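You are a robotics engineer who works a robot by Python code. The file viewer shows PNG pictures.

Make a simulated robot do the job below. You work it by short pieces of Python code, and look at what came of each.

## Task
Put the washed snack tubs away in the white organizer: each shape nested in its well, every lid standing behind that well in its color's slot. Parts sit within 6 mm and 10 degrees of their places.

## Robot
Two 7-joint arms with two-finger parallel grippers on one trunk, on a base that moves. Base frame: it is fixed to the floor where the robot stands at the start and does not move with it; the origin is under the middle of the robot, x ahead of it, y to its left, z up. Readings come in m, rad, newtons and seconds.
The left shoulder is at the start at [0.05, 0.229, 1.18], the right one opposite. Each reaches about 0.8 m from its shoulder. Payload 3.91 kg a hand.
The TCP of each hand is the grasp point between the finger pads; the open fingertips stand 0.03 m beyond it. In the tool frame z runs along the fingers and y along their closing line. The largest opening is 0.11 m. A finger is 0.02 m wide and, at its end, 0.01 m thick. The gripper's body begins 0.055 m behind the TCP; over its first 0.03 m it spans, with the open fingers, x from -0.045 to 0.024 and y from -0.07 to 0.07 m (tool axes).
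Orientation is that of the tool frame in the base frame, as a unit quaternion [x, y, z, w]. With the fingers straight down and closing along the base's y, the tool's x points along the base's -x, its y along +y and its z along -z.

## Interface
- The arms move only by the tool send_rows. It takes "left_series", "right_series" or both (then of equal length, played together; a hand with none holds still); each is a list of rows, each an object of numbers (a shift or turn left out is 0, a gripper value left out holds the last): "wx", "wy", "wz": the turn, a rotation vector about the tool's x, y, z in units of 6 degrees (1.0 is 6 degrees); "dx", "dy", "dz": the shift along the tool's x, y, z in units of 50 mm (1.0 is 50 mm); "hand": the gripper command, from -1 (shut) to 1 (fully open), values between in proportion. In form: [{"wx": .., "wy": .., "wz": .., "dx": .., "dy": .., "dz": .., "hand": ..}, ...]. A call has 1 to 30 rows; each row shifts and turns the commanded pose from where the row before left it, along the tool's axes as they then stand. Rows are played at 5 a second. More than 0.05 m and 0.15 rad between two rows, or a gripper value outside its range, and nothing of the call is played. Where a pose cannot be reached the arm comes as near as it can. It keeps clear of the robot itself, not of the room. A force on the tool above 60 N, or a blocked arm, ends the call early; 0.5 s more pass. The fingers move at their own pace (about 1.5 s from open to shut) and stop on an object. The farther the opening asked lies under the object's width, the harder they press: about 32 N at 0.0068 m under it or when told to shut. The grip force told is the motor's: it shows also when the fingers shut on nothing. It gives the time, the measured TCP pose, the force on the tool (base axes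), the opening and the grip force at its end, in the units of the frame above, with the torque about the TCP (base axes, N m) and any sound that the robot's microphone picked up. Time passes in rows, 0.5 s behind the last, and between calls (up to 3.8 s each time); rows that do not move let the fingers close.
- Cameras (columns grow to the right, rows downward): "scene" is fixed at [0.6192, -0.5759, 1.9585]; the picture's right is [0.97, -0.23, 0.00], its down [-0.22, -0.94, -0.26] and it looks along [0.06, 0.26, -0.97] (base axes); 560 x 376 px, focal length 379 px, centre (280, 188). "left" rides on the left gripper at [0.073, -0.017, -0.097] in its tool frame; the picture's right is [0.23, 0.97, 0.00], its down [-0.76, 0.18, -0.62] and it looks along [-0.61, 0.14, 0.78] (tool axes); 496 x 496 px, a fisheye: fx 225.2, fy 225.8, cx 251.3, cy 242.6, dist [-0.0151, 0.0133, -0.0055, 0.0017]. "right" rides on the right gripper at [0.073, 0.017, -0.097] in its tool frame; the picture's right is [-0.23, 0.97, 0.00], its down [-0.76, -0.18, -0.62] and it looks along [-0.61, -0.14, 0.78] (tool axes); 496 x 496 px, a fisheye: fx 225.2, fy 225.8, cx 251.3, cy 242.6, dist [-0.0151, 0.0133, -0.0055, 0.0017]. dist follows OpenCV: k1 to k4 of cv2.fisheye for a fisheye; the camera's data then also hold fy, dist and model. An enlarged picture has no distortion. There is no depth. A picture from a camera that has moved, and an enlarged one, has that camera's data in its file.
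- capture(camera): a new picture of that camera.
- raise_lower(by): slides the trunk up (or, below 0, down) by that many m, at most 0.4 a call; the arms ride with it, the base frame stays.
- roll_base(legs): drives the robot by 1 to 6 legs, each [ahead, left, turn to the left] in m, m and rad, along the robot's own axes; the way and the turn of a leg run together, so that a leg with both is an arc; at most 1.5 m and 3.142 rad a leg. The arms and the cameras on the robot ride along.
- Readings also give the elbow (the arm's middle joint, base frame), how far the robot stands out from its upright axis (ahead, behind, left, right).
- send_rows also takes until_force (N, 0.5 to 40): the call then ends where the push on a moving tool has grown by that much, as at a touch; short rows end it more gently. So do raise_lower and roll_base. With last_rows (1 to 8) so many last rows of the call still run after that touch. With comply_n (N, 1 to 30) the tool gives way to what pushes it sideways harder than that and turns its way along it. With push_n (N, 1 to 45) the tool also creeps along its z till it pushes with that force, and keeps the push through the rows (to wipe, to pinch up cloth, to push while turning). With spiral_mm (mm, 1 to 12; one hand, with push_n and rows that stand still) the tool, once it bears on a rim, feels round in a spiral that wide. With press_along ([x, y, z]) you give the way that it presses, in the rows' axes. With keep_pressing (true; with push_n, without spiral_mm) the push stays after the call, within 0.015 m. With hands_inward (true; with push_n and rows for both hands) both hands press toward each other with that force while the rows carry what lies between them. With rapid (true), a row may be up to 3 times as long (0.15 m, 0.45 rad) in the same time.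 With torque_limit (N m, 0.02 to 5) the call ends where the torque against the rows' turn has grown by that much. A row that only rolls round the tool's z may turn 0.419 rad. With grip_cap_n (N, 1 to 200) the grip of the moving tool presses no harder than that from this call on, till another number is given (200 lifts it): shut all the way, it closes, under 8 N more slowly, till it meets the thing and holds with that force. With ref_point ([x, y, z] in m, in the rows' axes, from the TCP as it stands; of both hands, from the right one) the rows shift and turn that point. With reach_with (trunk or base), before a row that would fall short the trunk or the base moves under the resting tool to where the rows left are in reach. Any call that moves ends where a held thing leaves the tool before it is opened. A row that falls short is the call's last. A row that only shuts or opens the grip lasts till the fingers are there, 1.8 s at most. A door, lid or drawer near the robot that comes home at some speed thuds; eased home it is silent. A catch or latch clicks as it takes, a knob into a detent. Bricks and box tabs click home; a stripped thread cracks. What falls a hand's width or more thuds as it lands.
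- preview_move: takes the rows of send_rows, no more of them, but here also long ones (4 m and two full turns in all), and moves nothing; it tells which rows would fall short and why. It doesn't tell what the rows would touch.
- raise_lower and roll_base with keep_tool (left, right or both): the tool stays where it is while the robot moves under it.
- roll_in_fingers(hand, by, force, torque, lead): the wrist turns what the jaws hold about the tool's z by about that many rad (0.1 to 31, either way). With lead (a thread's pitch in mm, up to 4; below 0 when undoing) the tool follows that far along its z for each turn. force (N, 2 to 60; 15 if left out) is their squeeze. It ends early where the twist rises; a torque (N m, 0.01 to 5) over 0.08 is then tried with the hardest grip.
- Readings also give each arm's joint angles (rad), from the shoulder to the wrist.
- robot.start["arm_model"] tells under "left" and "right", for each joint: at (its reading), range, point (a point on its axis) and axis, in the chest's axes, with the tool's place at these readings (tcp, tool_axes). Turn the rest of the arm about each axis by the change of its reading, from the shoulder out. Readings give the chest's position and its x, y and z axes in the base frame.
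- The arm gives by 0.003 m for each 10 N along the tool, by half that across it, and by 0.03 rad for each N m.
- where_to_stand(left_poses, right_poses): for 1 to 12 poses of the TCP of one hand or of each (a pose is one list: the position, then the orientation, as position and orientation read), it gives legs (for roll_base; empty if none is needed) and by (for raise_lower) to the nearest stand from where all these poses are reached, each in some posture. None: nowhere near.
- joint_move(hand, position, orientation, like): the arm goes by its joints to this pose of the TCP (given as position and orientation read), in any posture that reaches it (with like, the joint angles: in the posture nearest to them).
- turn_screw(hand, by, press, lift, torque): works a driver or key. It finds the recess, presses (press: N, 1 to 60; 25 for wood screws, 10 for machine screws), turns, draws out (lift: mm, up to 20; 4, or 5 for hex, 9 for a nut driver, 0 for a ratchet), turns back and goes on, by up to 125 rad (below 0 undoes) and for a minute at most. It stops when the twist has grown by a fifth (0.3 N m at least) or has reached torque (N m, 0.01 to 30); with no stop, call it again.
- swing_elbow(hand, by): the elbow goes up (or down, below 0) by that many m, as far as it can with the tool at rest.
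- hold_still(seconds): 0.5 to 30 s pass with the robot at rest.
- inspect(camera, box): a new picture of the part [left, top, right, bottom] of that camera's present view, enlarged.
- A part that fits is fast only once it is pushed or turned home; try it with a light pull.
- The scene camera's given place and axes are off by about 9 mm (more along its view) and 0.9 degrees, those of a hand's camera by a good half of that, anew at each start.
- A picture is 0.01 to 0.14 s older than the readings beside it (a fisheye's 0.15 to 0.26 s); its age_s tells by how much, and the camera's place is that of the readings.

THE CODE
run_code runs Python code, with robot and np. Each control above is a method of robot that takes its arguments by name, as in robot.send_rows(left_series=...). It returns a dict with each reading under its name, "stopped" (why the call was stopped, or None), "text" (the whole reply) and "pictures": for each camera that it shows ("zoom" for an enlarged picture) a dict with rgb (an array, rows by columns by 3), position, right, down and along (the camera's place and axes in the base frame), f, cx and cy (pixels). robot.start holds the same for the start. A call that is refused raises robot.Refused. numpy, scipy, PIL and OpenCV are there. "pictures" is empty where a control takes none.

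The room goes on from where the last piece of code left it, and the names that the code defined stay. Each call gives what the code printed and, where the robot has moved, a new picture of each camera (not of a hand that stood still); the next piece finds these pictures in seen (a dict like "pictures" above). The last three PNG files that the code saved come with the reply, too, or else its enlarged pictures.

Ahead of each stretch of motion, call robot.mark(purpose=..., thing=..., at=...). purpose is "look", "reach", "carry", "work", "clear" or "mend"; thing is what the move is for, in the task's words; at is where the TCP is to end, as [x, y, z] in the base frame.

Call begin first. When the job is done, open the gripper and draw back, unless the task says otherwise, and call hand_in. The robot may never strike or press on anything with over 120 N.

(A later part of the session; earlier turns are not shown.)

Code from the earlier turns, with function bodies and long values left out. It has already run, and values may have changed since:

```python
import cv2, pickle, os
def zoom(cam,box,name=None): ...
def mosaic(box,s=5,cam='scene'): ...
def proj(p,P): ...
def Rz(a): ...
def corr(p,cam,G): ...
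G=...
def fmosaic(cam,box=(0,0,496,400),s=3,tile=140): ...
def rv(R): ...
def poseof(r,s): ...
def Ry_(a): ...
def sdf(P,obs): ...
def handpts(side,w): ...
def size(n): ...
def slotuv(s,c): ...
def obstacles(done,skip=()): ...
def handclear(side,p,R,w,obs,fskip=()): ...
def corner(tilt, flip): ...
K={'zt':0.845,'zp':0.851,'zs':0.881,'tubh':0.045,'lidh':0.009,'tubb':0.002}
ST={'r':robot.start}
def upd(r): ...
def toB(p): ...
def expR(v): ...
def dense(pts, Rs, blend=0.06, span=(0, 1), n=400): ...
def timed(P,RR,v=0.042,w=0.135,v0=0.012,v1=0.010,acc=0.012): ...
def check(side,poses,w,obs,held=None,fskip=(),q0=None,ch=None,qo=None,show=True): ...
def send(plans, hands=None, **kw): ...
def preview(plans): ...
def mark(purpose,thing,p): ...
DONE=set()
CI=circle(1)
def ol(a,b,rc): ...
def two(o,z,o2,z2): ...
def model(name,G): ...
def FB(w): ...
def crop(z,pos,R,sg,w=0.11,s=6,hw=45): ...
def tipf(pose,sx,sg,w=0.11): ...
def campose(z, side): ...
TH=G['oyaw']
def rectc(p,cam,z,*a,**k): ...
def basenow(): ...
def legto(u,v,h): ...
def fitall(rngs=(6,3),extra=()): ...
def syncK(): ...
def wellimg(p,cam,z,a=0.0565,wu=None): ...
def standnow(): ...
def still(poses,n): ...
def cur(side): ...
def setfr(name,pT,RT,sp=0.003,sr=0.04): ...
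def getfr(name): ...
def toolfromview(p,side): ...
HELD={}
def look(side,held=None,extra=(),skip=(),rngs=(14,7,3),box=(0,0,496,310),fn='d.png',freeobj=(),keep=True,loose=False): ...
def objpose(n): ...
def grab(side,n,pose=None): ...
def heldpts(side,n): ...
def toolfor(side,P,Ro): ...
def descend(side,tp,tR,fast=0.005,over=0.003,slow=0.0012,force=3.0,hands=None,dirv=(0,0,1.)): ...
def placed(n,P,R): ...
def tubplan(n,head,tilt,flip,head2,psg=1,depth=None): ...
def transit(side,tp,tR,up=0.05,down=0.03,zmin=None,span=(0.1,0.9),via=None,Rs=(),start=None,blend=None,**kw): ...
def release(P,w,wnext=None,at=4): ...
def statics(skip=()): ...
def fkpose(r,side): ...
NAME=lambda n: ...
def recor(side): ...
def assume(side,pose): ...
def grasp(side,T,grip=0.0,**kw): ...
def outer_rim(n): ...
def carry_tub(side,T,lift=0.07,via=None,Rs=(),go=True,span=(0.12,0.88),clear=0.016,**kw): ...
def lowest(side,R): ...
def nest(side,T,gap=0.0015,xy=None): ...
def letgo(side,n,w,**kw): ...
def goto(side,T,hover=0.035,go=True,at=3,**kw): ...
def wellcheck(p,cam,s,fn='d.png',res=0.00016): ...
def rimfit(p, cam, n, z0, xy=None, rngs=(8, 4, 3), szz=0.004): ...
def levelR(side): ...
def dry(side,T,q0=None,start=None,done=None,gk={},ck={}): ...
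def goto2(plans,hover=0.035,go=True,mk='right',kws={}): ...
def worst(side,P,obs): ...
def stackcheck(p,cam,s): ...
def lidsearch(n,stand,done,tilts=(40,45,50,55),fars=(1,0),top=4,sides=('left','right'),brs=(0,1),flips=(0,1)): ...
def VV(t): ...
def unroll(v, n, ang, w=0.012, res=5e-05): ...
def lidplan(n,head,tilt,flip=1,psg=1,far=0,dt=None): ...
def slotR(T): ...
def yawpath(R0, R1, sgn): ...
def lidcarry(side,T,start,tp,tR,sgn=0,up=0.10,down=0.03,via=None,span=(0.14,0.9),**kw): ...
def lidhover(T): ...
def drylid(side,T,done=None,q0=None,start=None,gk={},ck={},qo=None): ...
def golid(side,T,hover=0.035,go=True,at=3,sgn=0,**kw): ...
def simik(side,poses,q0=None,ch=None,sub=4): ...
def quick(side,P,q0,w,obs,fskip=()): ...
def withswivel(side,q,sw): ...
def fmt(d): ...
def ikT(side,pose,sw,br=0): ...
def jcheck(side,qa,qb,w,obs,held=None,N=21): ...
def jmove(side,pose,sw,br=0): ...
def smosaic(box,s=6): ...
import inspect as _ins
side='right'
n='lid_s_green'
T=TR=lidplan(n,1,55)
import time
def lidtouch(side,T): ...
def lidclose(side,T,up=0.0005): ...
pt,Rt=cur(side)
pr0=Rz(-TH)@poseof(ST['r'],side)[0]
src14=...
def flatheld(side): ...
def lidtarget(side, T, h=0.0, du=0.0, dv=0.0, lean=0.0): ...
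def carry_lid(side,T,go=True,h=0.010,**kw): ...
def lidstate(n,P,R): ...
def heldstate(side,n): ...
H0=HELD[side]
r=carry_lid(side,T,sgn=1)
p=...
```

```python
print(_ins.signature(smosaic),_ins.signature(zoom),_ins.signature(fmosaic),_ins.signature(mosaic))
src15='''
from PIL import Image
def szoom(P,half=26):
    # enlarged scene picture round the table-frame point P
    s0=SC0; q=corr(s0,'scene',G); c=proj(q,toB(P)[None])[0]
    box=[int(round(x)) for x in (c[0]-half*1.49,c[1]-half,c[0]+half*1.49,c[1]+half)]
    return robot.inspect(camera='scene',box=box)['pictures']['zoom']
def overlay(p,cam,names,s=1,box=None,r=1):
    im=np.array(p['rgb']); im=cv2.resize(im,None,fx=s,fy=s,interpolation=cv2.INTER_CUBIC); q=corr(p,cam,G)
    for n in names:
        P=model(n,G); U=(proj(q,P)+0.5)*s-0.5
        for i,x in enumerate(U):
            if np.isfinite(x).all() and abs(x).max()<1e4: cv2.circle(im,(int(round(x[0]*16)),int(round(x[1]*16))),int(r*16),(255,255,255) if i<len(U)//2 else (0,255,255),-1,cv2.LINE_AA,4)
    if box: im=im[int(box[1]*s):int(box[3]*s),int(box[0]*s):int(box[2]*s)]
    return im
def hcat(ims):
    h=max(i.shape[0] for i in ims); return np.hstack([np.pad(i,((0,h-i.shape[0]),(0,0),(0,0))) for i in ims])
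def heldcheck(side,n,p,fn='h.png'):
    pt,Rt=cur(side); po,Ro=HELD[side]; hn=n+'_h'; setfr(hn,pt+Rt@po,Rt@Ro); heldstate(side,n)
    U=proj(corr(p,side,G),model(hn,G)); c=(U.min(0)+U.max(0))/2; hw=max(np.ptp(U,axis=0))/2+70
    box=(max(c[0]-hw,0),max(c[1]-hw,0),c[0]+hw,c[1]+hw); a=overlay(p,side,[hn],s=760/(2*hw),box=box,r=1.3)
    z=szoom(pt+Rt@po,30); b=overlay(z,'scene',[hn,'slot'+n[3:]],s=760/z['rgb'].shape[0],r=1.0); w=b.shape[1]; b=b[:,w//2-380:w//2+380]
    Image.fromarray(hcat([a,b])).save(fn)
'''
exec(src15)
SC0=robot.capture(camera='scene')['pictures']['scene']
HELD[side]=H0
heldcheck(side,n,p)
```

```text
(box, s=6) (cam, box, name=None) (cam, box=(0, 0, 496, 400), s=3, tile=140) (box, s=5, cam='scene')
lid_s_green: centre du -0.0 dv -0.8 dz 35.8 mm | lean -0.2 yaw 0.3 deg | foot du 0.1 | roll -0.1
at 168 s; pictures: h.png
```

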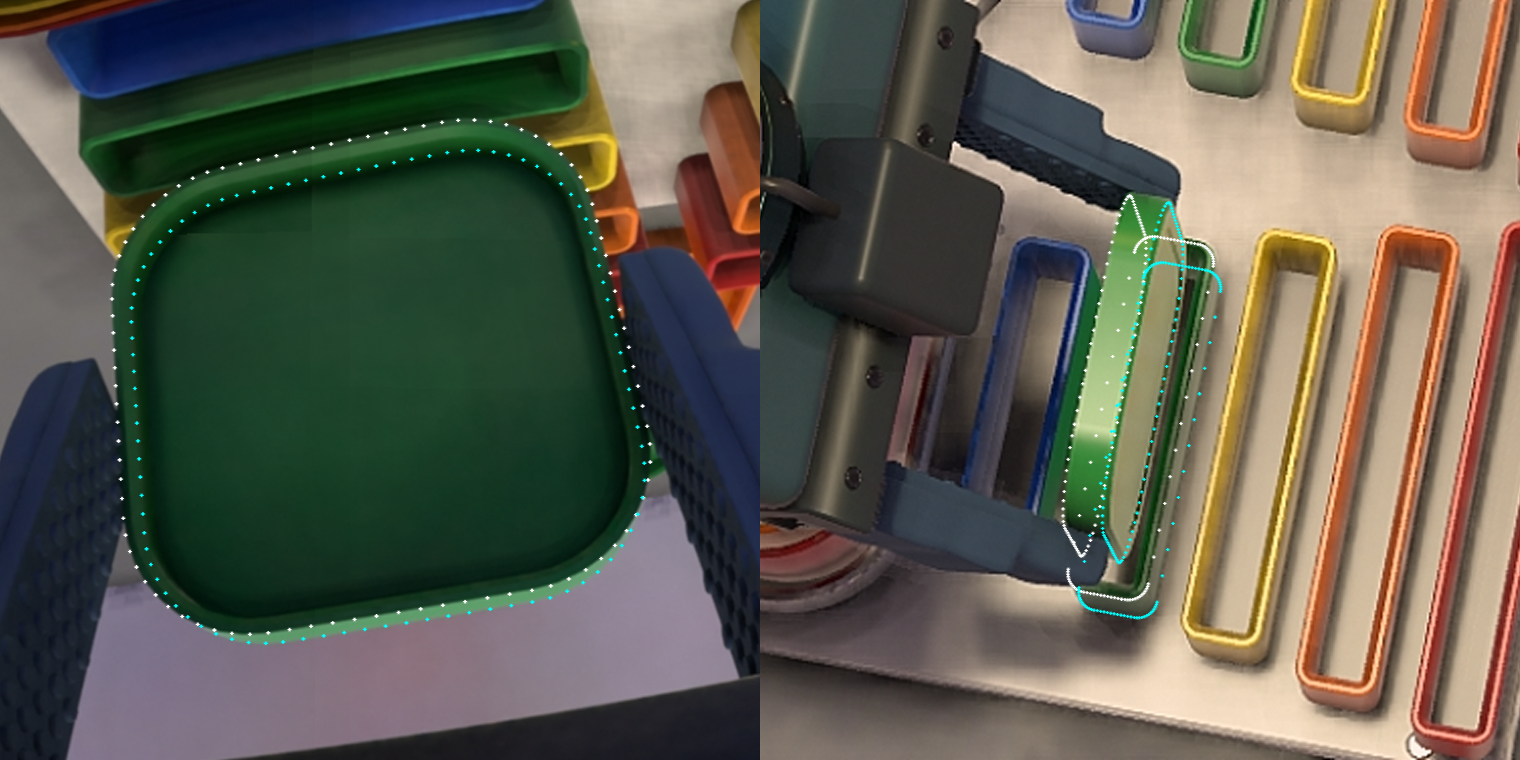

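```python
src16='''
def insert(side,T,du=0.0012,h=0.0,over=0.002,force=2.5,du0=0.0):
    p,R=cur(side); pr=Rz(-TH)@poseof(ST['r'],side)[0]; off=p-pr; D=K['zs']-K['zp']
    a,tR=lidtarget(side,T,D+0.003,du0); b,_=lidtarget(side,T,D-0.010,du0); c,_=lidtarget(side,T,h+0.003,du); e,_=lidtarget(side,T,h,du)
    P=timed(*dense([p,a,b,c],[R,tR],blend=0.004,span=(0,0.2),n=100),v=0.0045,w=0.02,v0=0.004,v1=0.003,acc=0.003)
    k=int(np.ceil((0.003+over)/0.0012)); P+=[(c+[0,0,-(0.003+over)*(i+1)/k],tR) for i in range(k)]
    mark('carry',NAME(T['n']),e)
    r=send({side:P},until_force=force); pn,Rn=cur(side); assume(side,(pn+off,tR)); heldstate(side,T['n']); return r
'''
exec(src16)
r=insert(side,T)
```

```text
t 169.9 stopped: stopped in row 7 (right hand): the force on the tool changed by as much as was asked; the commanded pose now lies on the row's line, as far along as the tool got chest [0.2572 0.1117 1.269 ] ["right joints allow a turn about the tool's z of: [0.0, -5.061]", "stopped in row 7 (right hand): the force on the tool changed by as much as was asked; the commanded pose now lies on the row's line, as far along as the tool got"]
  right p [ 0.6536 -0.1018  0.9348] F [-0.7, 0.6, -1.3] open 0.0727 grip 31.9 q [-0.134 -0.017 -0.112  2.217 -0.054 -1.468  0.026] sw -2 elbow [ 0.2711 -0.1115  0.9584]
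   off right [ 0.2343 -0.3963 16.8856] mm [-0.11 -0.33 -0.27] deg
lid_s_green: centre du 1.8 dv -1.0 dz 14.9 mm | lean 0.0 yaw -0.0 deg | foot du 1.8 | roll 0.0
at 170 s; pictures: scene, right
```

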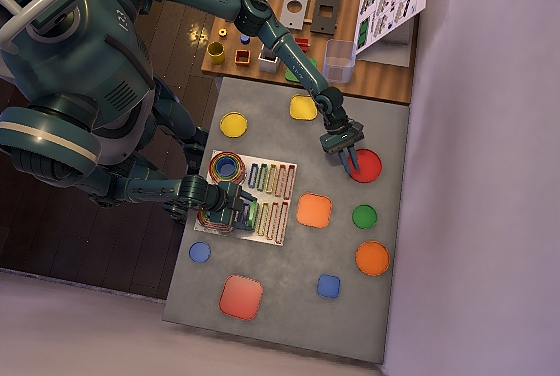

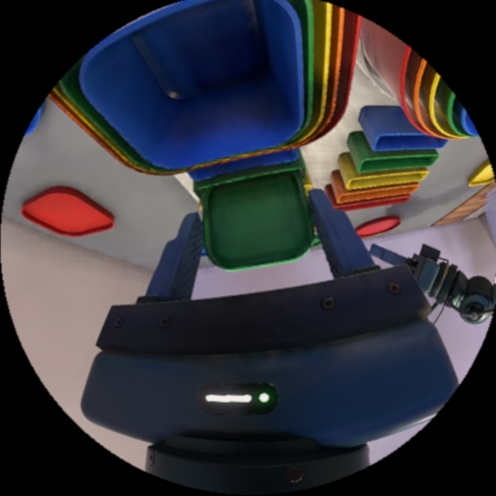

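```python
p=look(side,skip=[n],keep=False,fn=None)
heldcheck(side,n,p)
```

```text
v44(r) n392 0.52px; 
  tool [ 0.6523 -0.1007  0.9351] vs reading [-1.2684  1.0971  0.3012] mm [-0.02  0.08  0.12] deg
lid_s_green: centre du 0.3 dv 0.6 dz 15.3 mm | lean -0.3 yaw -0.1 deg | foot du 0.4 | roll -0.1
at 170 s; pictures: h.png
```

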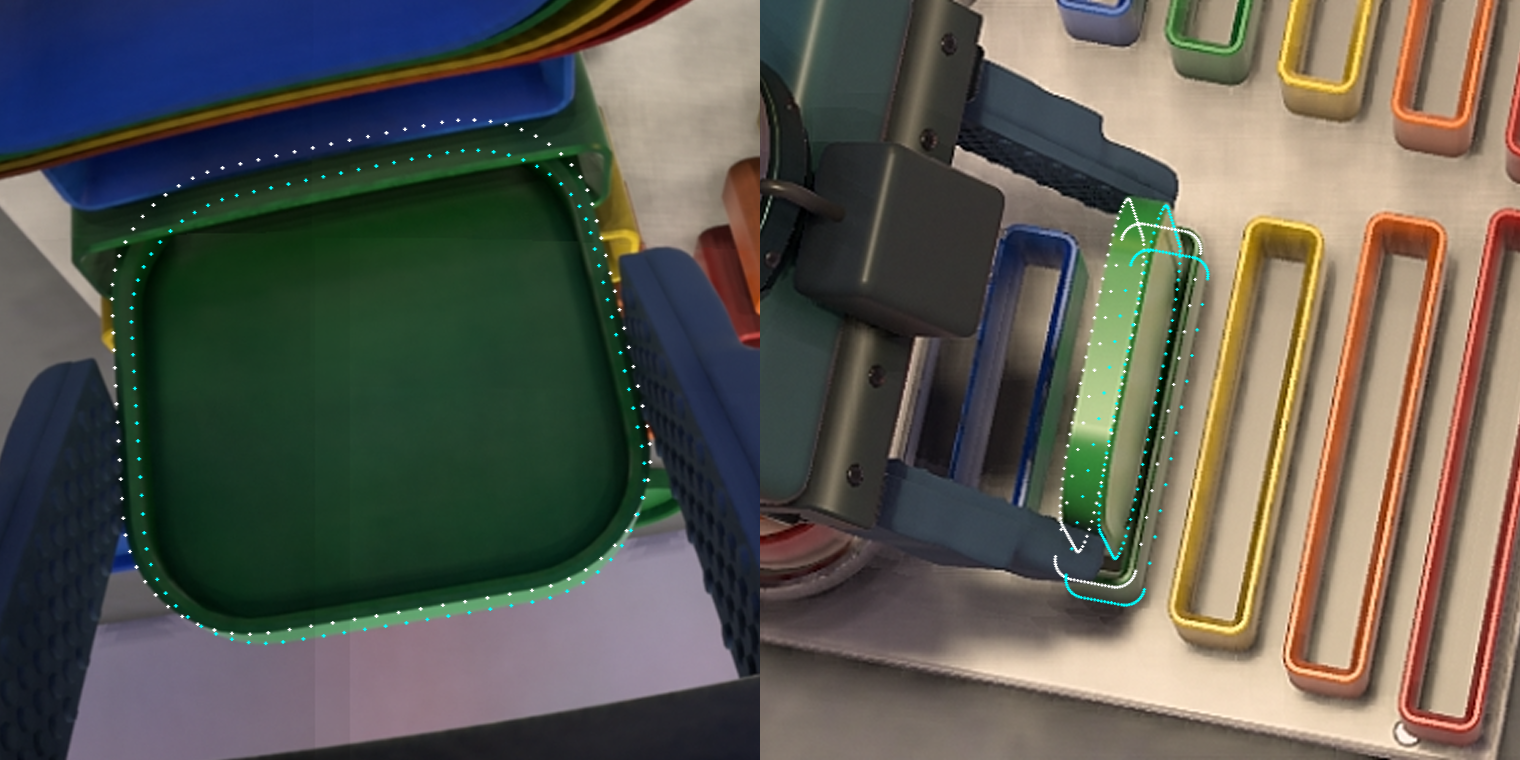

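```python
src16='''
def insert(side,T,du=0.0012,h=0.0,over=0.0015,force=3.5,du0=0.0):
    p,R=cur(side); pr=Rz(-TH)@poseof(ST['r'],side)[0]; off=p-pr; D=K['zs']-K['zp']
    a,tR=lidtarget(side,T,D+0.003,du0); b,_=lidtarget(side,T,D-0.010,du0); c,_=lidtarget(side,T,h+0.003,du); e,_=lidtarget(side,T,h,du)
    pts=[p]+[x for x in (a,b) if x[2]<p[2]-0.002]+[c]
    P=timed(*dense(pts,[R,tR],blend=0.004,span=(0,0.2),n=100),v=0.0045,w=0.02,v0=0.004,v1=0.003,acc=0.003)
    k=int(np.ceil((0.003+over)/0.0012)); P+=[(c+[0,0,-(0.003+over)*(i+1)/k],tR) for i in range(k)]
    mark('carry',NAME(T['n']),e)
    r=send({side:P},until_force=force); pn,Rn=cur(side); assume(side,(pn+off,tR)); heldstate(side,T['n']); return r
'''
exec(src16)
r=insert(side,T)
p=look(side,skip=[n],keep=False,fn=None)
heldcheck(side,n,p)
```

```text
t 172.0 stopped: stopped in row 8 (right hand): the force on the tool changed by as much as was asked; the commanded pose now lies on the row's line, as far along as the tool got chest [0.2571 0.1118 1.2689] ["right joints allow a turn about the tool's z of: [0.0, -5.061]", "stopped in row 8 (right hand): the force on the tool changed by as much as was asked; the commanded pose now lies on the row's line, as far along as the tool got"]
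  right p [ 0.6538 -0.1019  0.9222] F [-1.8, 0.7, -1.5] open 0.0727 grip 32.0 q [-0.143 -0.012 -0.101  2.183 -0.037 -1.436  0.024] sw -2 elbow [ 0.2675 -0.1125  0.9609]
   off right [ 0.404  -0.5419  3.7856] mm [0.35 0.51 0.05] deg
lid_s_green: centre du 0.3 dv 0.6 dz 2.6 mm | lean 0.0 yaw -0.0 deg | foot du 0.3 | roll 0.0
v44(r) n358 0.44px; 
  tool [ 0.6527 -0.1025  0.9221] vs reading [-1.1085 -0.5792 -0.1443] mm [-0.02 -0.22 -0.02] deg
lid_s_green: centre du 0.4 dv -1.0 dz 2.0 mm | lean 0.3 yaw 0.0 deg | foot du 0.2 | roll 0.3
at 172 s; pictures: scene, right, h.png
```

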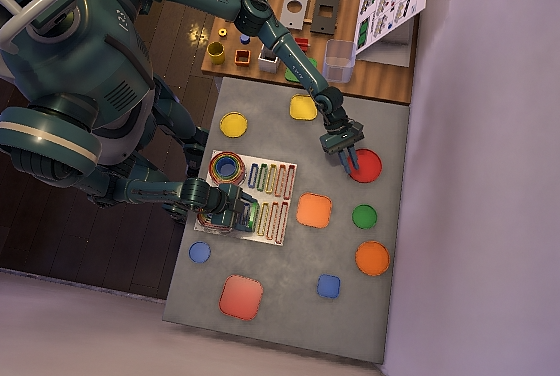

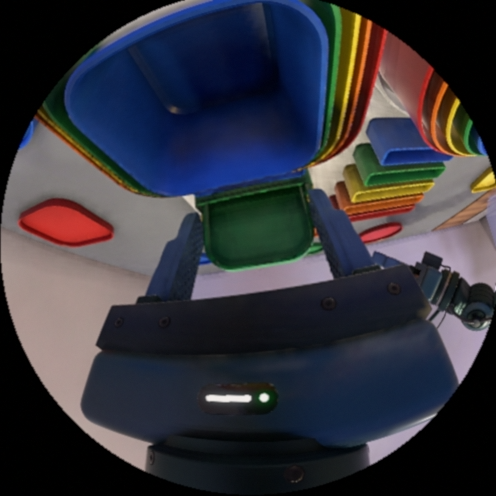

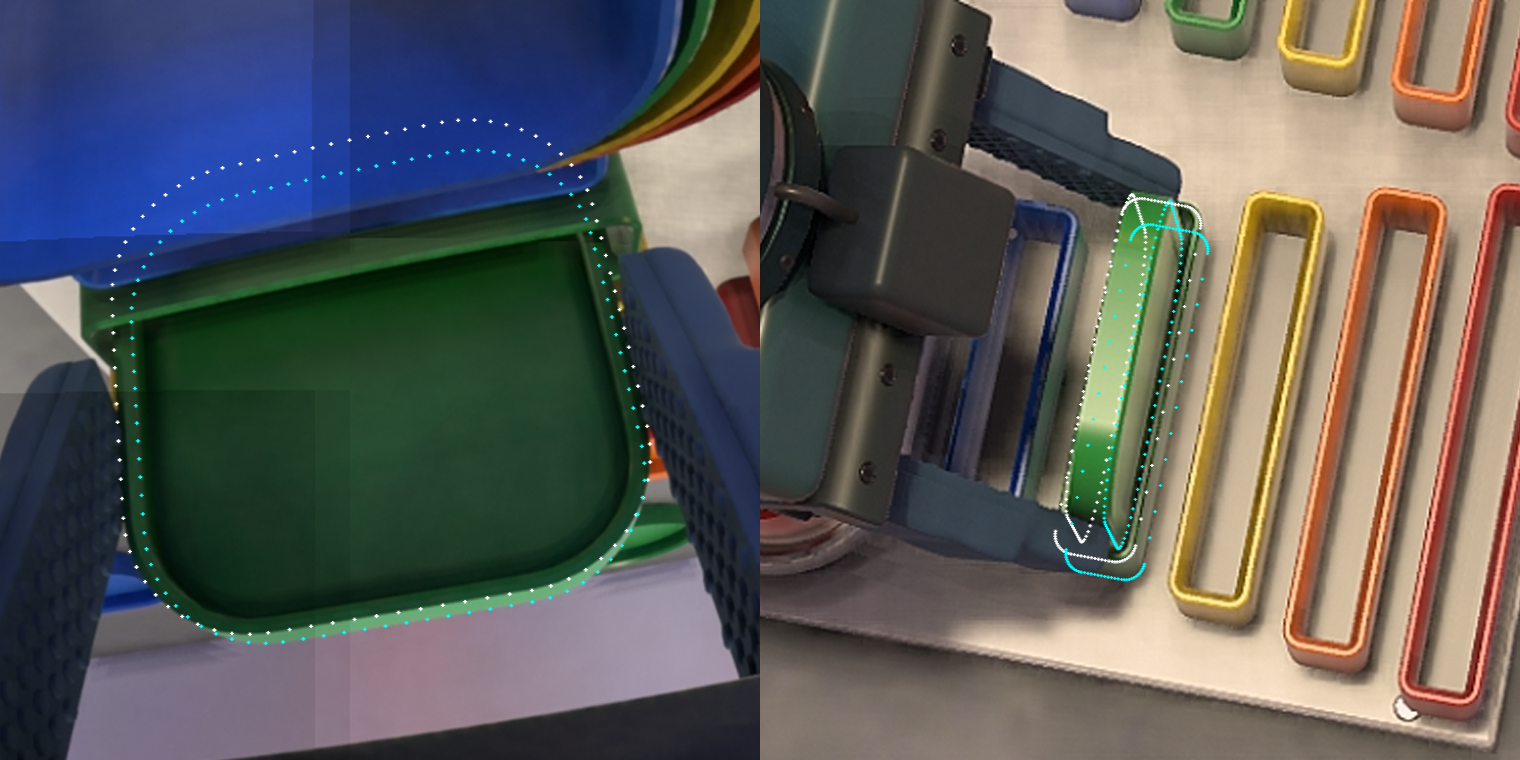

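```python
r=robot.hold_still(seconds=1.0); print(r['text'])
```

```text
time_s: 173.0
left_position: [0.885, -0.2643, 0.9235]
left_orientation: [0.714, -0.546, 0.349, 0.264]
left_wrist_force: [-0.7, 0.4, 0.2]
left_mean force: [-0.15, -0.28, 0.22]
left_moment: [0.05, 0.02, -0.01]
left_opening: 0.0159
left_gripper_force: 0.2
left_joint angles: [1.044, 0.26, -1.319, 0.88, -1.614, 0.469, -0.527]
left_elbow: [0.6915, 0.1258, 1.1221]
right_position: [0.5631, -0.3476, 0.9224]
right_orientation: [0.187, 0.936, -0.054, 0.293]
right_wrist_force: [-2.9, 1.6, -1.0]
right_mean force: [-2.47, 1.11, -0.67]
right_moment: [0.03, 0.08, -0.12]
right_opening: 0.0727
right_gripper_force: 32.3
right_joint angles: [-0.143, -0.012, -0.101, 2.183, -0.037, -1.436, 0.024]
right_elbow: [0.2029, -0.2075, 0.9609]
trunk travel left (down, up): [-0.49, 0.013]
robot x, y, heading: [0.2799, 0.0043, -0.452]
stands out: [0.695, 0.295, 0.36, 0.295]
chest position: [0.2803, 0.0032, 1.269]
chest axes: [[0.8977, -0.4407, 0.0002], [0.4407, 0.8977, 0.0001], [-0.0002, 0.0, 1.0]]
at 173 s; pictures: scene
```

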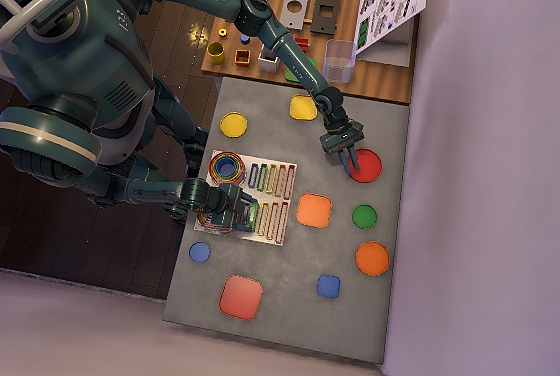

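```python
F=[];M=[]
for i in range(4):
    r=robot.hold_still(seconds=0.5); F.append(r['right_mean force']); M.append(r['right_moment'])
print(Rz(-TH)@np.mean(F,0),Rz(-TH)@np.mean(M,0)); print(np.array(M)@Rz(-TH).T)
z=szoom(np.r_[slotuv('s','green'),0.89],21)
a=cv2.resize(np.array(z['rgb']),None,fx=2.4,fy=2.4,interpolation=cv2.INTER_CUBIC); Image.fromarray(a).save('a.png')
b=robot.inspect(camera='right',box=[170,160,350,290])['pictures']['zoom']['rgb']; print(b.shape)
b=(255*(np.array(b)/255.)**0.6).astype(np.uint8)
Image.fromarray(cv2.resize(b,None,fx=2.5,fy=2.5,interpolation=cv2.INTER_CUBIC)).save('b.png')
```

```text
[-3.0065  0.0282 -0.6125] [-0.0006  0.111  -0.095 ]
[[-0.0189  0.1222 -0.08  ]
 [ 0.0189  0.0839 -0.1   ]
 [-0.0058  0.1169 -0.09  ]
 [ 0.0034  0.1208 -0.11  ]]
(496, 496, 3)
at 175 s; pictures: scene, a.png, b.png
```

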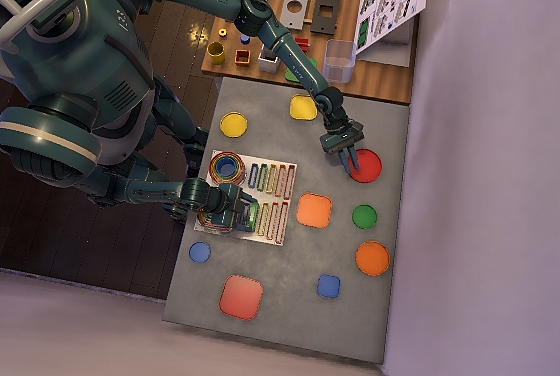

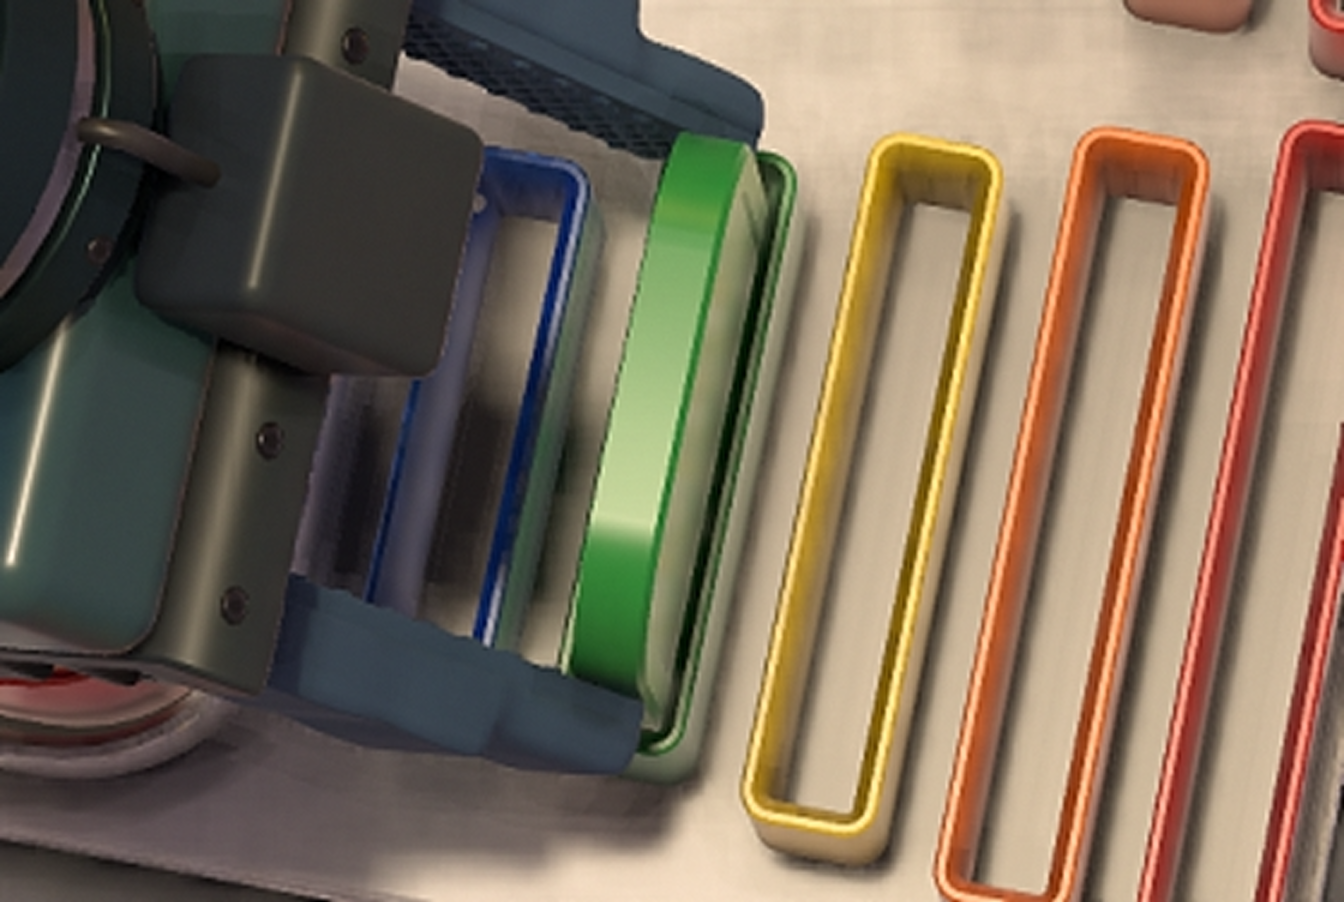

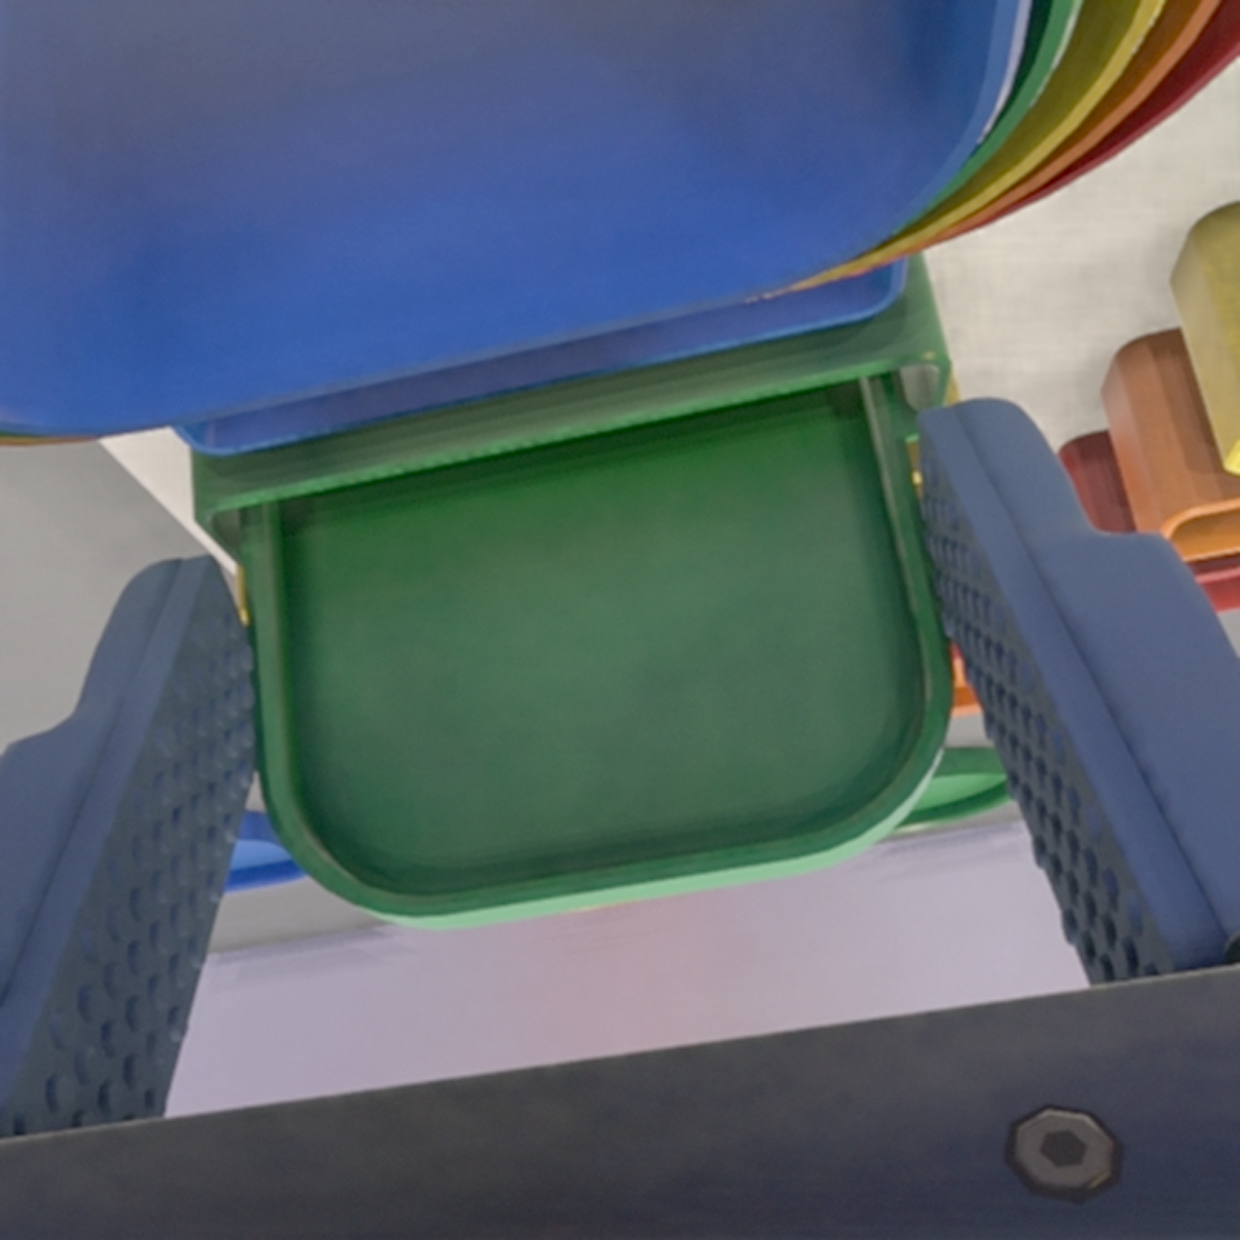

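```python
pt,Rt=cur(side)
r=send({side:[(pt,Rt),(pt+[-0.001,0,-0.0005],Rt),(pt+[-0.001,0,-0.002],Rt),(pt+[-0.001,0,-0.002],Rt),(pt+[-0.001,0,-0.002],Rt)]})
print(r['right_mean force'])
assume(side,(pt+[-0.001,0,-0.002],Rt))
r=letgo(side,n,0.088)
r=upd(robot.hold_still(seconds=0.5)); assume(side,(pt+[-0.001,0,-0.002],Rt))
z=szoom(np.r_[slotuv('s','green'),0.89],21)
a=cv2.resize(np.array(z['rgb']),None,fx=2.4,fy=2.4,interpolation=cv2.INTER_CUBIC); Image.fromarray(a).save('a.png')
p=look(side,skip=[n],keep=False,fn=None)
heldcheck(side,n,p)
```

```text
t 175.9 stopped: None chest [0.2573 0.1118 1.269 ] ["right joints allow a turn about the tool's z of: [0.0, -5.061]"]
  right p [ 0.6528 -0.1028  0.9208] F [-0.1, 0.2, 0.3] open 0.0727 grip 31.8 q [-0.15  -0.01  -0.101  2.182 -0.035 -1.424  0.023] sw -2 elbow [ 0.2675 -0.112   0.9596]
   off right [ 1.1577 -0.255   0.7443] mm [-0.05 -0.17  0.09] deg
[-0.46, 0.4, -0.03]
t 176.7 stopped: None chest [0.2573 0.1118 1.269 ] ["right joints allow a turn about the tool's z of: [0.0, -5.061]"]
  right p [ 0.6529 -0.1027  0.9209] F [0.8, -0.6, 0.0] open 0.0879 grip 0.1 q [-0.15  -0.01  -0.101  2.182 -0.035 -1.424  0.023] sw -2 elbow [ 0.2675 -0.112   0.9596]
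v44(r) n410 0.48px; 
  tool [ 0.6526 -0.1024  0.9207] vs reading [-0.257   0.3736 -0.1334] mm [ 0.01  0.09 -0.02] deg
lid_s_green: centre du 0.3 dv -0.8 dz 0.7 mm | lean 0.2 yaw 0.1 deg | foot du 0.2 | roll 0.3
at 177 s; pictures: scene, right, a.png, h.png
```

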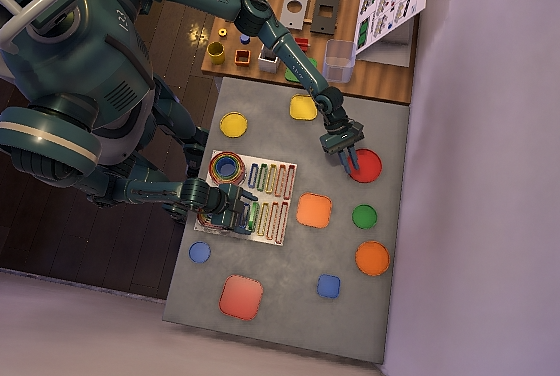

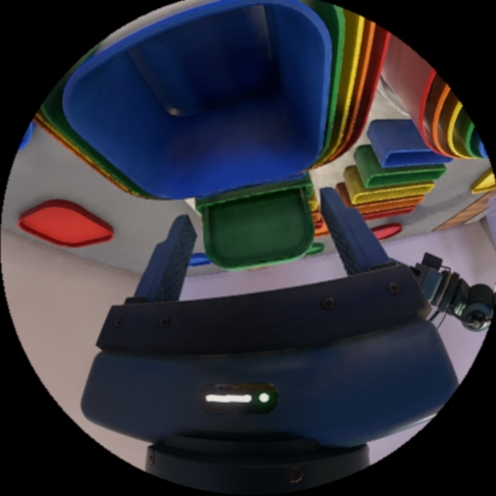

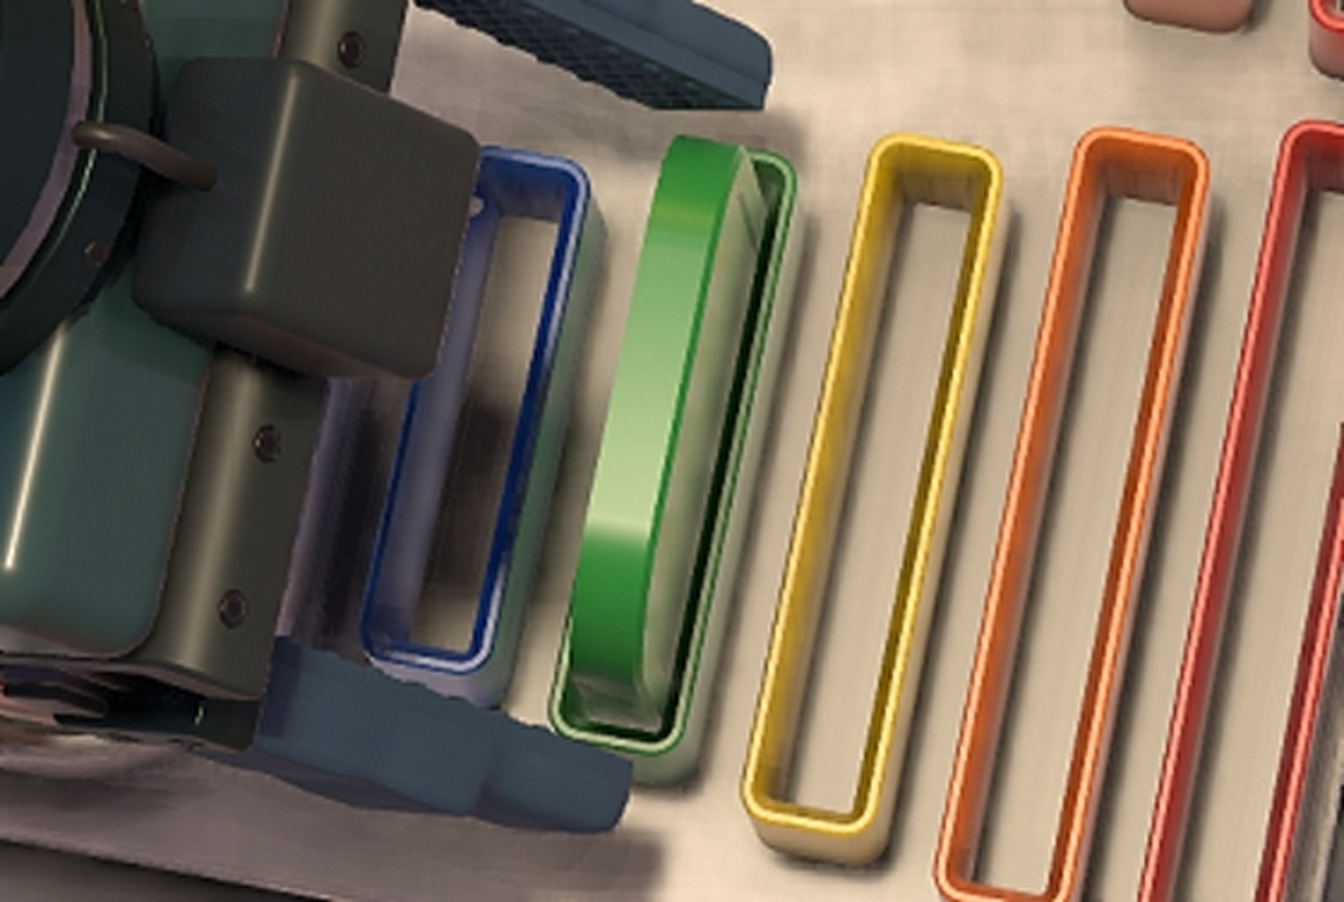

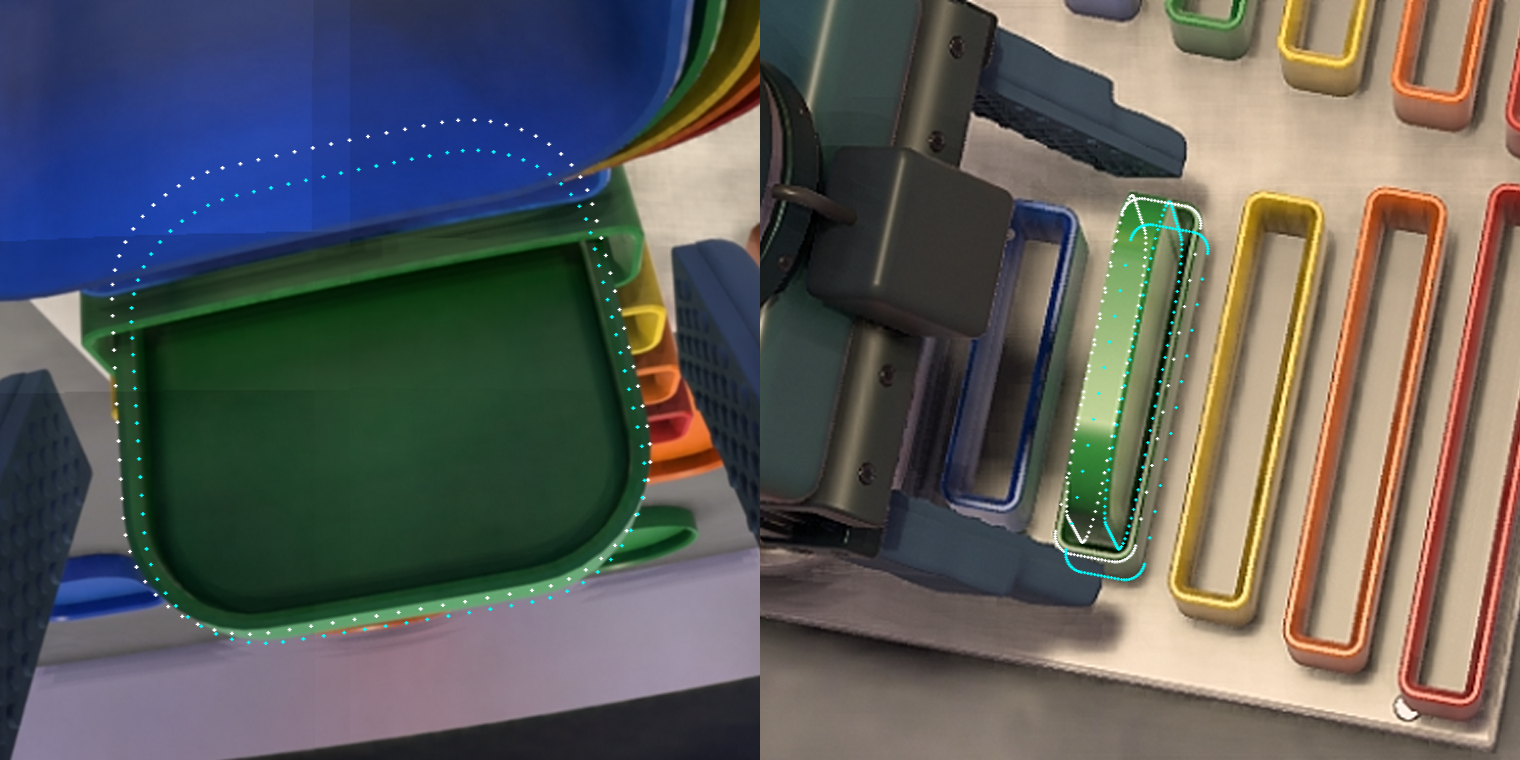

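```python
pt,Rt=cur(side); po,Ro=HELD[side]; placed(n,pt+Rt@po-[0,0,0.0005],Rt@Ro)
n='lid_s_blue'
for th in (52,55,58):
    T=lidplan(n,0,th); print(th)
    drylid('right',T,gk=dict(sgn=-1,up=0.085,span=(0.16,0.9)),ck=dict(sgn=1))
    for w in (0.0614,0.072):
        for h in (0,0.003,0.006): print('   ',w,h,handclear(side,T['pl'][0]+[0,0,h],T['pl'][1],w,obstacles(DONE,[n])))
```

```text
52
right 31 rows | body 0.025 tub_s_blue@0 | fing 0.000 lid_s_green@1 | arm 0.042 wallR@26 | torso 0.015 @1 | other 0.197 @23 | jm 0.221 q4@4 | err 0.000
   swivel [-1, -1, 8, 19, 29, 39, 48, 56, 64, 71, 72] 72 q_end [ 0.77  0.67 -1.03  1.08  0.54 -0.43 -2.52]
right 30 rows | body 0.022 tub_s_blue@30 | fing 0.000 tub_s_red@30 | arm 0.045 wallR@6 | torso 0.027 @28 | other 0.213 @24 | jm 0.136 q4@27 | err 0.000
   held 0 8 25 51 72 84 89 88 86 83 80 78 73 66 60 54 46 40 36 34 34 34 34 24 13 1 -5 9 16 10 -5
   swivel [72, 72, 65, 59, 52, 43, 33, 23, 12, 1, 1] 1 q_end [-0.3   0.06 -0.15  2.26 -0.05 -1.3   0.1 ]
    0.0614 0 (np.float64(0.022422306023497485), 'tub_s_blue', np.float64(6.961929530657426e-05), 'tub_s_red')
    0.0614 0.003 (np.float64(0.025422306023497487), 'tub_s_blue', np.float64(6.961929530657426e-05), 'tub_s_red')
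    0.0614 0.006 (np.float64(0.02842230602349749), 'tub_s_blue', np.float64(0.0014246161159977518), 'tub_s_red')
    0.072 0 (np.float64(0.022422306023497485), 'tub_s_blue', np.float64(0.0015133577854872932), 'tub_s_red')
    0.072 0.003 (np.float64(0.025422306023497487), 'tub_s_blue', np.float64(0.0015133577854872932), 'tub_s_red')
    0.072 0.006 (np.float64(0.02842230602349749), 'tub_s_blue', np.float64(0.002667690751873775), 'tub_s_red')
55
right 31 rows | body 0.021 table@31 | fing 0.000 lid_s_green@0 | arm 0.039 wallR@26 | torso 0.015 @1 | other 0.197 @24 | jm 0.221 q4@4 | err 0.000
   swivel [-1, -1, 8, 19, 29, 39, 49, 57, 65, 73, 74] 74 q_end [ 0.75  0.68 -1.06  1.09  0.41 -0.37 -2.37]
right 30 rows | body 0.021 table@0 | fing 0.000 tub_s_red@30 | arm 0.042 wallR@6 | torso 0.030 @29 | other 0.213 @24 | jm 0.149 q4@27 | err 0.000
   held 0 8 25 51 72 84 89 89 86 83 80 78 74 66 60 54 47 40 36 34 34 34 33 23 13 0 -5 9 16 10 -5
   swivel [74, 75, 67, 60, 52, 43, 33, 23, 12, 2, 1] 1 q_end [-0.25  0.07 -0.15  2.25 -0.04 -1.39  0.11]
    0.0614 0 (np.float64(0.02650736119430619), 'tub_s_blue', np.float64(0.0003402435735552281), 'tub_s_red')
    0.0614 0.003 (np.float64(0.029507361194306192), 'tub_s_blue', np.float64(0.0008061706302794181), 'tub_s_red')
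    0.0614 0.006 (np.float64(0.032507361194306195), 'tub_s_blue', np.float64(0.002557415474195342), 'tub_s_red')
    0.072 0 (np.float64(0.02650736119430619), 'tub_s_blue', np.float64(0.0017698460164995364), 'tub_s_red')
    0.072 0.003 (np.float64(0.029507361194306192), 'tub_s_blue', np.float64(0.0019148107786146284), 'tub_s_red')
    0.072 0.006 (np.float64(0.032507361194306195), 'tub_s_blue', np.float64(0.003530575338159499), 'tub_s_red')
58
right 31 rows | body 0.017 table@31 | fing 0.000 lid_s_green@0 | arm 0.037 wallR@26 | torso 0.015 @1 | other 0.197 @24 | jm 0.221 q4@4 | err 0.000
   swivel [-1, -1, 8, 19, 30, 40, 49, 58, 66, 75, 76] 74 q_end [ 0.73  0.68 -1.06  1.09  0.24 -0.33 -2.22]
right 30 rows | body 0.017 table@0 | fing 0.001 tub_s_red@30 | arm 0.041 wallR@6 | torso 0.030 @30 | other 0.214 @24 | jm 0.166 q4@27 | err 0.000
   held 0 8 25 51 71 84 88 89 86 83 80 78 75 67 61 55 48 41 36 33 33 33 33 23 12 0 -5 9 16 10 -5
   swivel [74, 76, 68, 60, 52, 43, 33, 23, 12, 2, 2] 2 q_end [-0.21  0.06 -0.15  2.24 -0.03 -1.47  0.11]
    0.0614 0 (np.float64(0.03045648367155296), 'tub_s_blue', np.float64(0.0006896442973898242), 'tub_s_red')
    0.0614 0.003 (np.float64(0.03345648367155296), 'tub_s_blue', np.float64(0.0018198067081908582), 'tub_s_red')
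    0.0614 0.006 (np.float64(0.036456483671552964), 'tub_s_blue', np.float64(0.003952854560830376), 'tub_s_red')
    0.072 0 (np.float64(0.03045648367155296), 'tub_s_blue', np.float64(0.0021013899101716103), 'tub_s_red')
    0.072 0.003 (np.float64(0.03345648367155296), 'tub_s_blue', np.float64(0.0030774660476086332), 'tub_s_red')
    0.072 0.006 (np.float64(0.036456483671552964), 'tub_s_blue', np.float64(0.004711320961767651), 'tub_s_red')
at 177 s; pictures: none, as the robot has not moved
```

```python
src17='''
import itertools
def heldall(side,n):
    a,rc=size(n); o=(CI*a if n[4]=='r' else ol(a,a,rc))[::3]; po,Ro=HELD[side]
    if n[4]=='s': o=np.vstack([o]+[np.c_[np.linspace(-a+rc,a-rc,5),np.full(5,s*a)][:,::k] for s in (1,-1) for k in (1,-1)])
    o=np.vstack([o,o*0.6,o[::3]*0.25]); return two(o,K['lidh'],o,0)@Ro.T+po
def sub(P,k=2):
    out=[P[0]]
    for (p0,R0),(p1,R1) in zip(P[:-1],P[1:]):
        v=rv(R0.T@R1); out+=[(p0+(p1-p0)*f,R0@expR(v*f)) for f in np.arange(1,k+1)/k]
    return out
def pathscore(side,P,w,obs,held=None,q0=None,qo=None,ends=(0.03,0.03),ch=None):
    q,rec=check(side,P,w,obs,q0=q0,qo=qo,show=False,ch=ch); S=sub(P,2); f,b=handpts(side,w); X=f if held is None else np.vstack([f,held]); cl=1;cb=1
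    for p,R in S:
        cb=min(cb,(sdf(b[:,:3]@R.T+p,obs)-b[:,3:]).min())
        # leave out the straight rise and the straight descent
        if any(np.linalg.norm((p-e[0])[:2])<0.002 and np.linalg.norm(rv(R.T@e[1]))<0.02 and p[2]-e[0][2]<0.12 for e in (P[0],P[-1])): continue
        d=sdf(X@R.T+p,obs).min(); e=min(np.linalg.norm(p-x[0])+0.1*np.linalg.norm(rv(R.T@x[1])) for x in (P[0],P[-1]))
        cl=min(cl,d/min(1,max(0.25,e/0.06)))
    return dict(N=len(P)-1,cl=cl,body=cb,arm=min(r[1][0] for r in rec),tor=min(r[1][2] for r in rec),oth=min(r[2] for r in rec),jm=min(r[4] for r in rec),err=max(r[6] for r in rec),sw=rec[-1][7],q=q)
def best(side,mk,grid,w,obs,held=None,q0=None,qo=None,top=3,ch=None):
    out=[]
    for vals in itertools.product(*grid.values()):
        kw=dict(zip(grid,vals)); P=mk(**kw); s=pathscore(side,P,w,obs,held,q0,qo,ch=ch)
        pen=max(0,0.022-s['cl'])*2000+max(0,0.02-s['body'])*1000+max(0,0.035-s['arm'])*1000+max(0,0.015-s['tor'])*300+max(0,0.04-s['oth'])*1000+max(0,0.14-s['jm'])*100+s['err']*1000
        out.append((s['N']+pen,kw,s,P))
    out.sort(key=lambda x:x[0])
    for sc,kw,s,P in out[:top]: print('  %.1f'%sc,kw,' '.join('%s %.3f'%(k,v) if k!='N' else 'N %d'%v for k,v in s.items() if k!='q'))
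    return out[0]
'''
exec(src17)
T=TR=lidplan(n,0,57,dt=-0.012)
for w in (0.0614,0.072):
    for h in (0,0.002): print('   ',w,h,handclear(side,T['pl'][0]+[0,0,h],T['pl'][1],w,obstacles(DONE,[n])))
st=cur(side); t0=time.time()
mk=lambda **kw: transit(side,T['pk'][0]+[0,0,0.035],T['pk'][1],start=st,Rs=yawpath(st[1],T['pk'][1],-1),w=0.14,**kw)
b1=best(side,mk,dict(up=(0.07,0.09,0.11),down=(0.03,0.06),span=((0.12,0.92),(0.18,0.95))),0.088,obstacles(DONE))
q1=simik(side,[b1[3][-1],T['pk']],q0=b1[2]['q'])[-1][0]
grab(side,n,T['pk']); hp=heldall(side,n); tg=lidtarget(side,T,K['zs']-K['zp']+0.010)
mk=lambda **kw: lidcarry(side,T,T['pk'],*tg,sgn=1,**kw)
b2=best(side,mk,dict(up=(0.08,0.12),down=(0.04,0.06,0.08),span=((0.12,0.8),(0.12,0.9)),via=(None,[(0.66,-0.19,1.0)])),0.0614,obstacles(DONE,[n]),held=hp,q0=q1)
print(time.time()-t0)
```

```text
0.0614 0 (np.float64(0.03515588930633795), 'tub_s_blue', np.float64(0.003477079880277649), 'tub_s_red')
    0.0614 0.002 (np.float64(0.03715588930633795), 'tub_s_blue', np.float64(0.005223195441290924), 'tub_s_red')
    0.072 0 (np.float64(0.03515588930633795), 'tub_s_blue', np.float64(0.004292636955994117), 'tub_s_red')
    0.072 0.002 (np.float64(0.03715588930633795), 'tub_s_blue', np.float64(0.005890307933915649), 'tub_s_red')
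  29.0 {'up': 0.11, 'down': 0.06, 'span': (0.18, 0.95)} N 29 cl 0.037 body 0.025 arm 0.042 tor 0.015 oth 0.205 jm 0.178 err 0.000 sw 73.683
  29.0 {'up': 0.11, 'down': 0.03, 'span': (0.18, 0.95)} N 29 cl 0.024 body 0.025 arm 0.040 tor 0.015 oth 0.203 jm 0.179 err 0.000 sw 75.565
  30.2 {'up': 0.09, 'down': 0.06, 'span': (0.18, 0.95)} N 29 cl 0.021 body 0.025 arm 0.043 tor 0.015 oth 0.202 jm 0.213 err 0.000 sw 74.016
  36.1 {'up': 0.12, 'down': 0.08, 'span': (0.12, 0.9), 'via': None} N 29 cl 0.023 body 0.018 arm 0.041 tor 0.028 oth 0.219 jm 0.088 err 0.000 sw 1.159
  37.2 {'up': 0.12, 'down': 0.08, 'span': (0.12, 0.8), 'via': None} N 30 cl 0.024 body 0.018 arm 0.044 tor 0.029 oth 0.213 jm 0.087 err 0.000 sw 1.526
  39.7 {'up': 0.08, 'down': 0.08, 'span': (0.12, 0.9), 'via': None} N 29 cl 0.022 body 0.018 arm 0.042 tor 0.003 oth 0.211 jm 0.089 err 0.000 sw -4.527
29.202426433563232
at 177 s; pictures: none, as the robot has not moved
```

```python
P=b1[3]
if preview({side:P})=='every row is in reach':
    mark('reach',NAME(n),T['pk'][0]); r=send({side:still(P,3)},{side:{8:T['w']}})
    p=look(side,freeobj=[n])
```

```text
preview: every row is in reach
t 184.1 stopped: None chest [0.2573 0.1118 1.269 ] ["right joints allow a turn about the tool's z of: [5.411, -2.443]"]
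  right p [ 0.8854 -0.2532  0.9118] F [0.4, 0.1, 0.8] open 0.0755 grip 0.2 q [ 0.747  0.763 -1.045  1.243  0.34  -0.433 -2.279] sw 75 elbow [ 0.4478 -0.3316  1.1015]
   off right [-1.6331 -0.0561 -0.5613] mm [ 0.11 -0.03 -0.07] deg
v44(r) n292 0.19px; 
  tool [ 0.8858 -0.2534  0.9128] vs reading [ 0.3541 -0.1882  0.9914] mm [ 0.14 -0.17 -0.06] deg
at 184 s; pictures: scene, right, d.png
```

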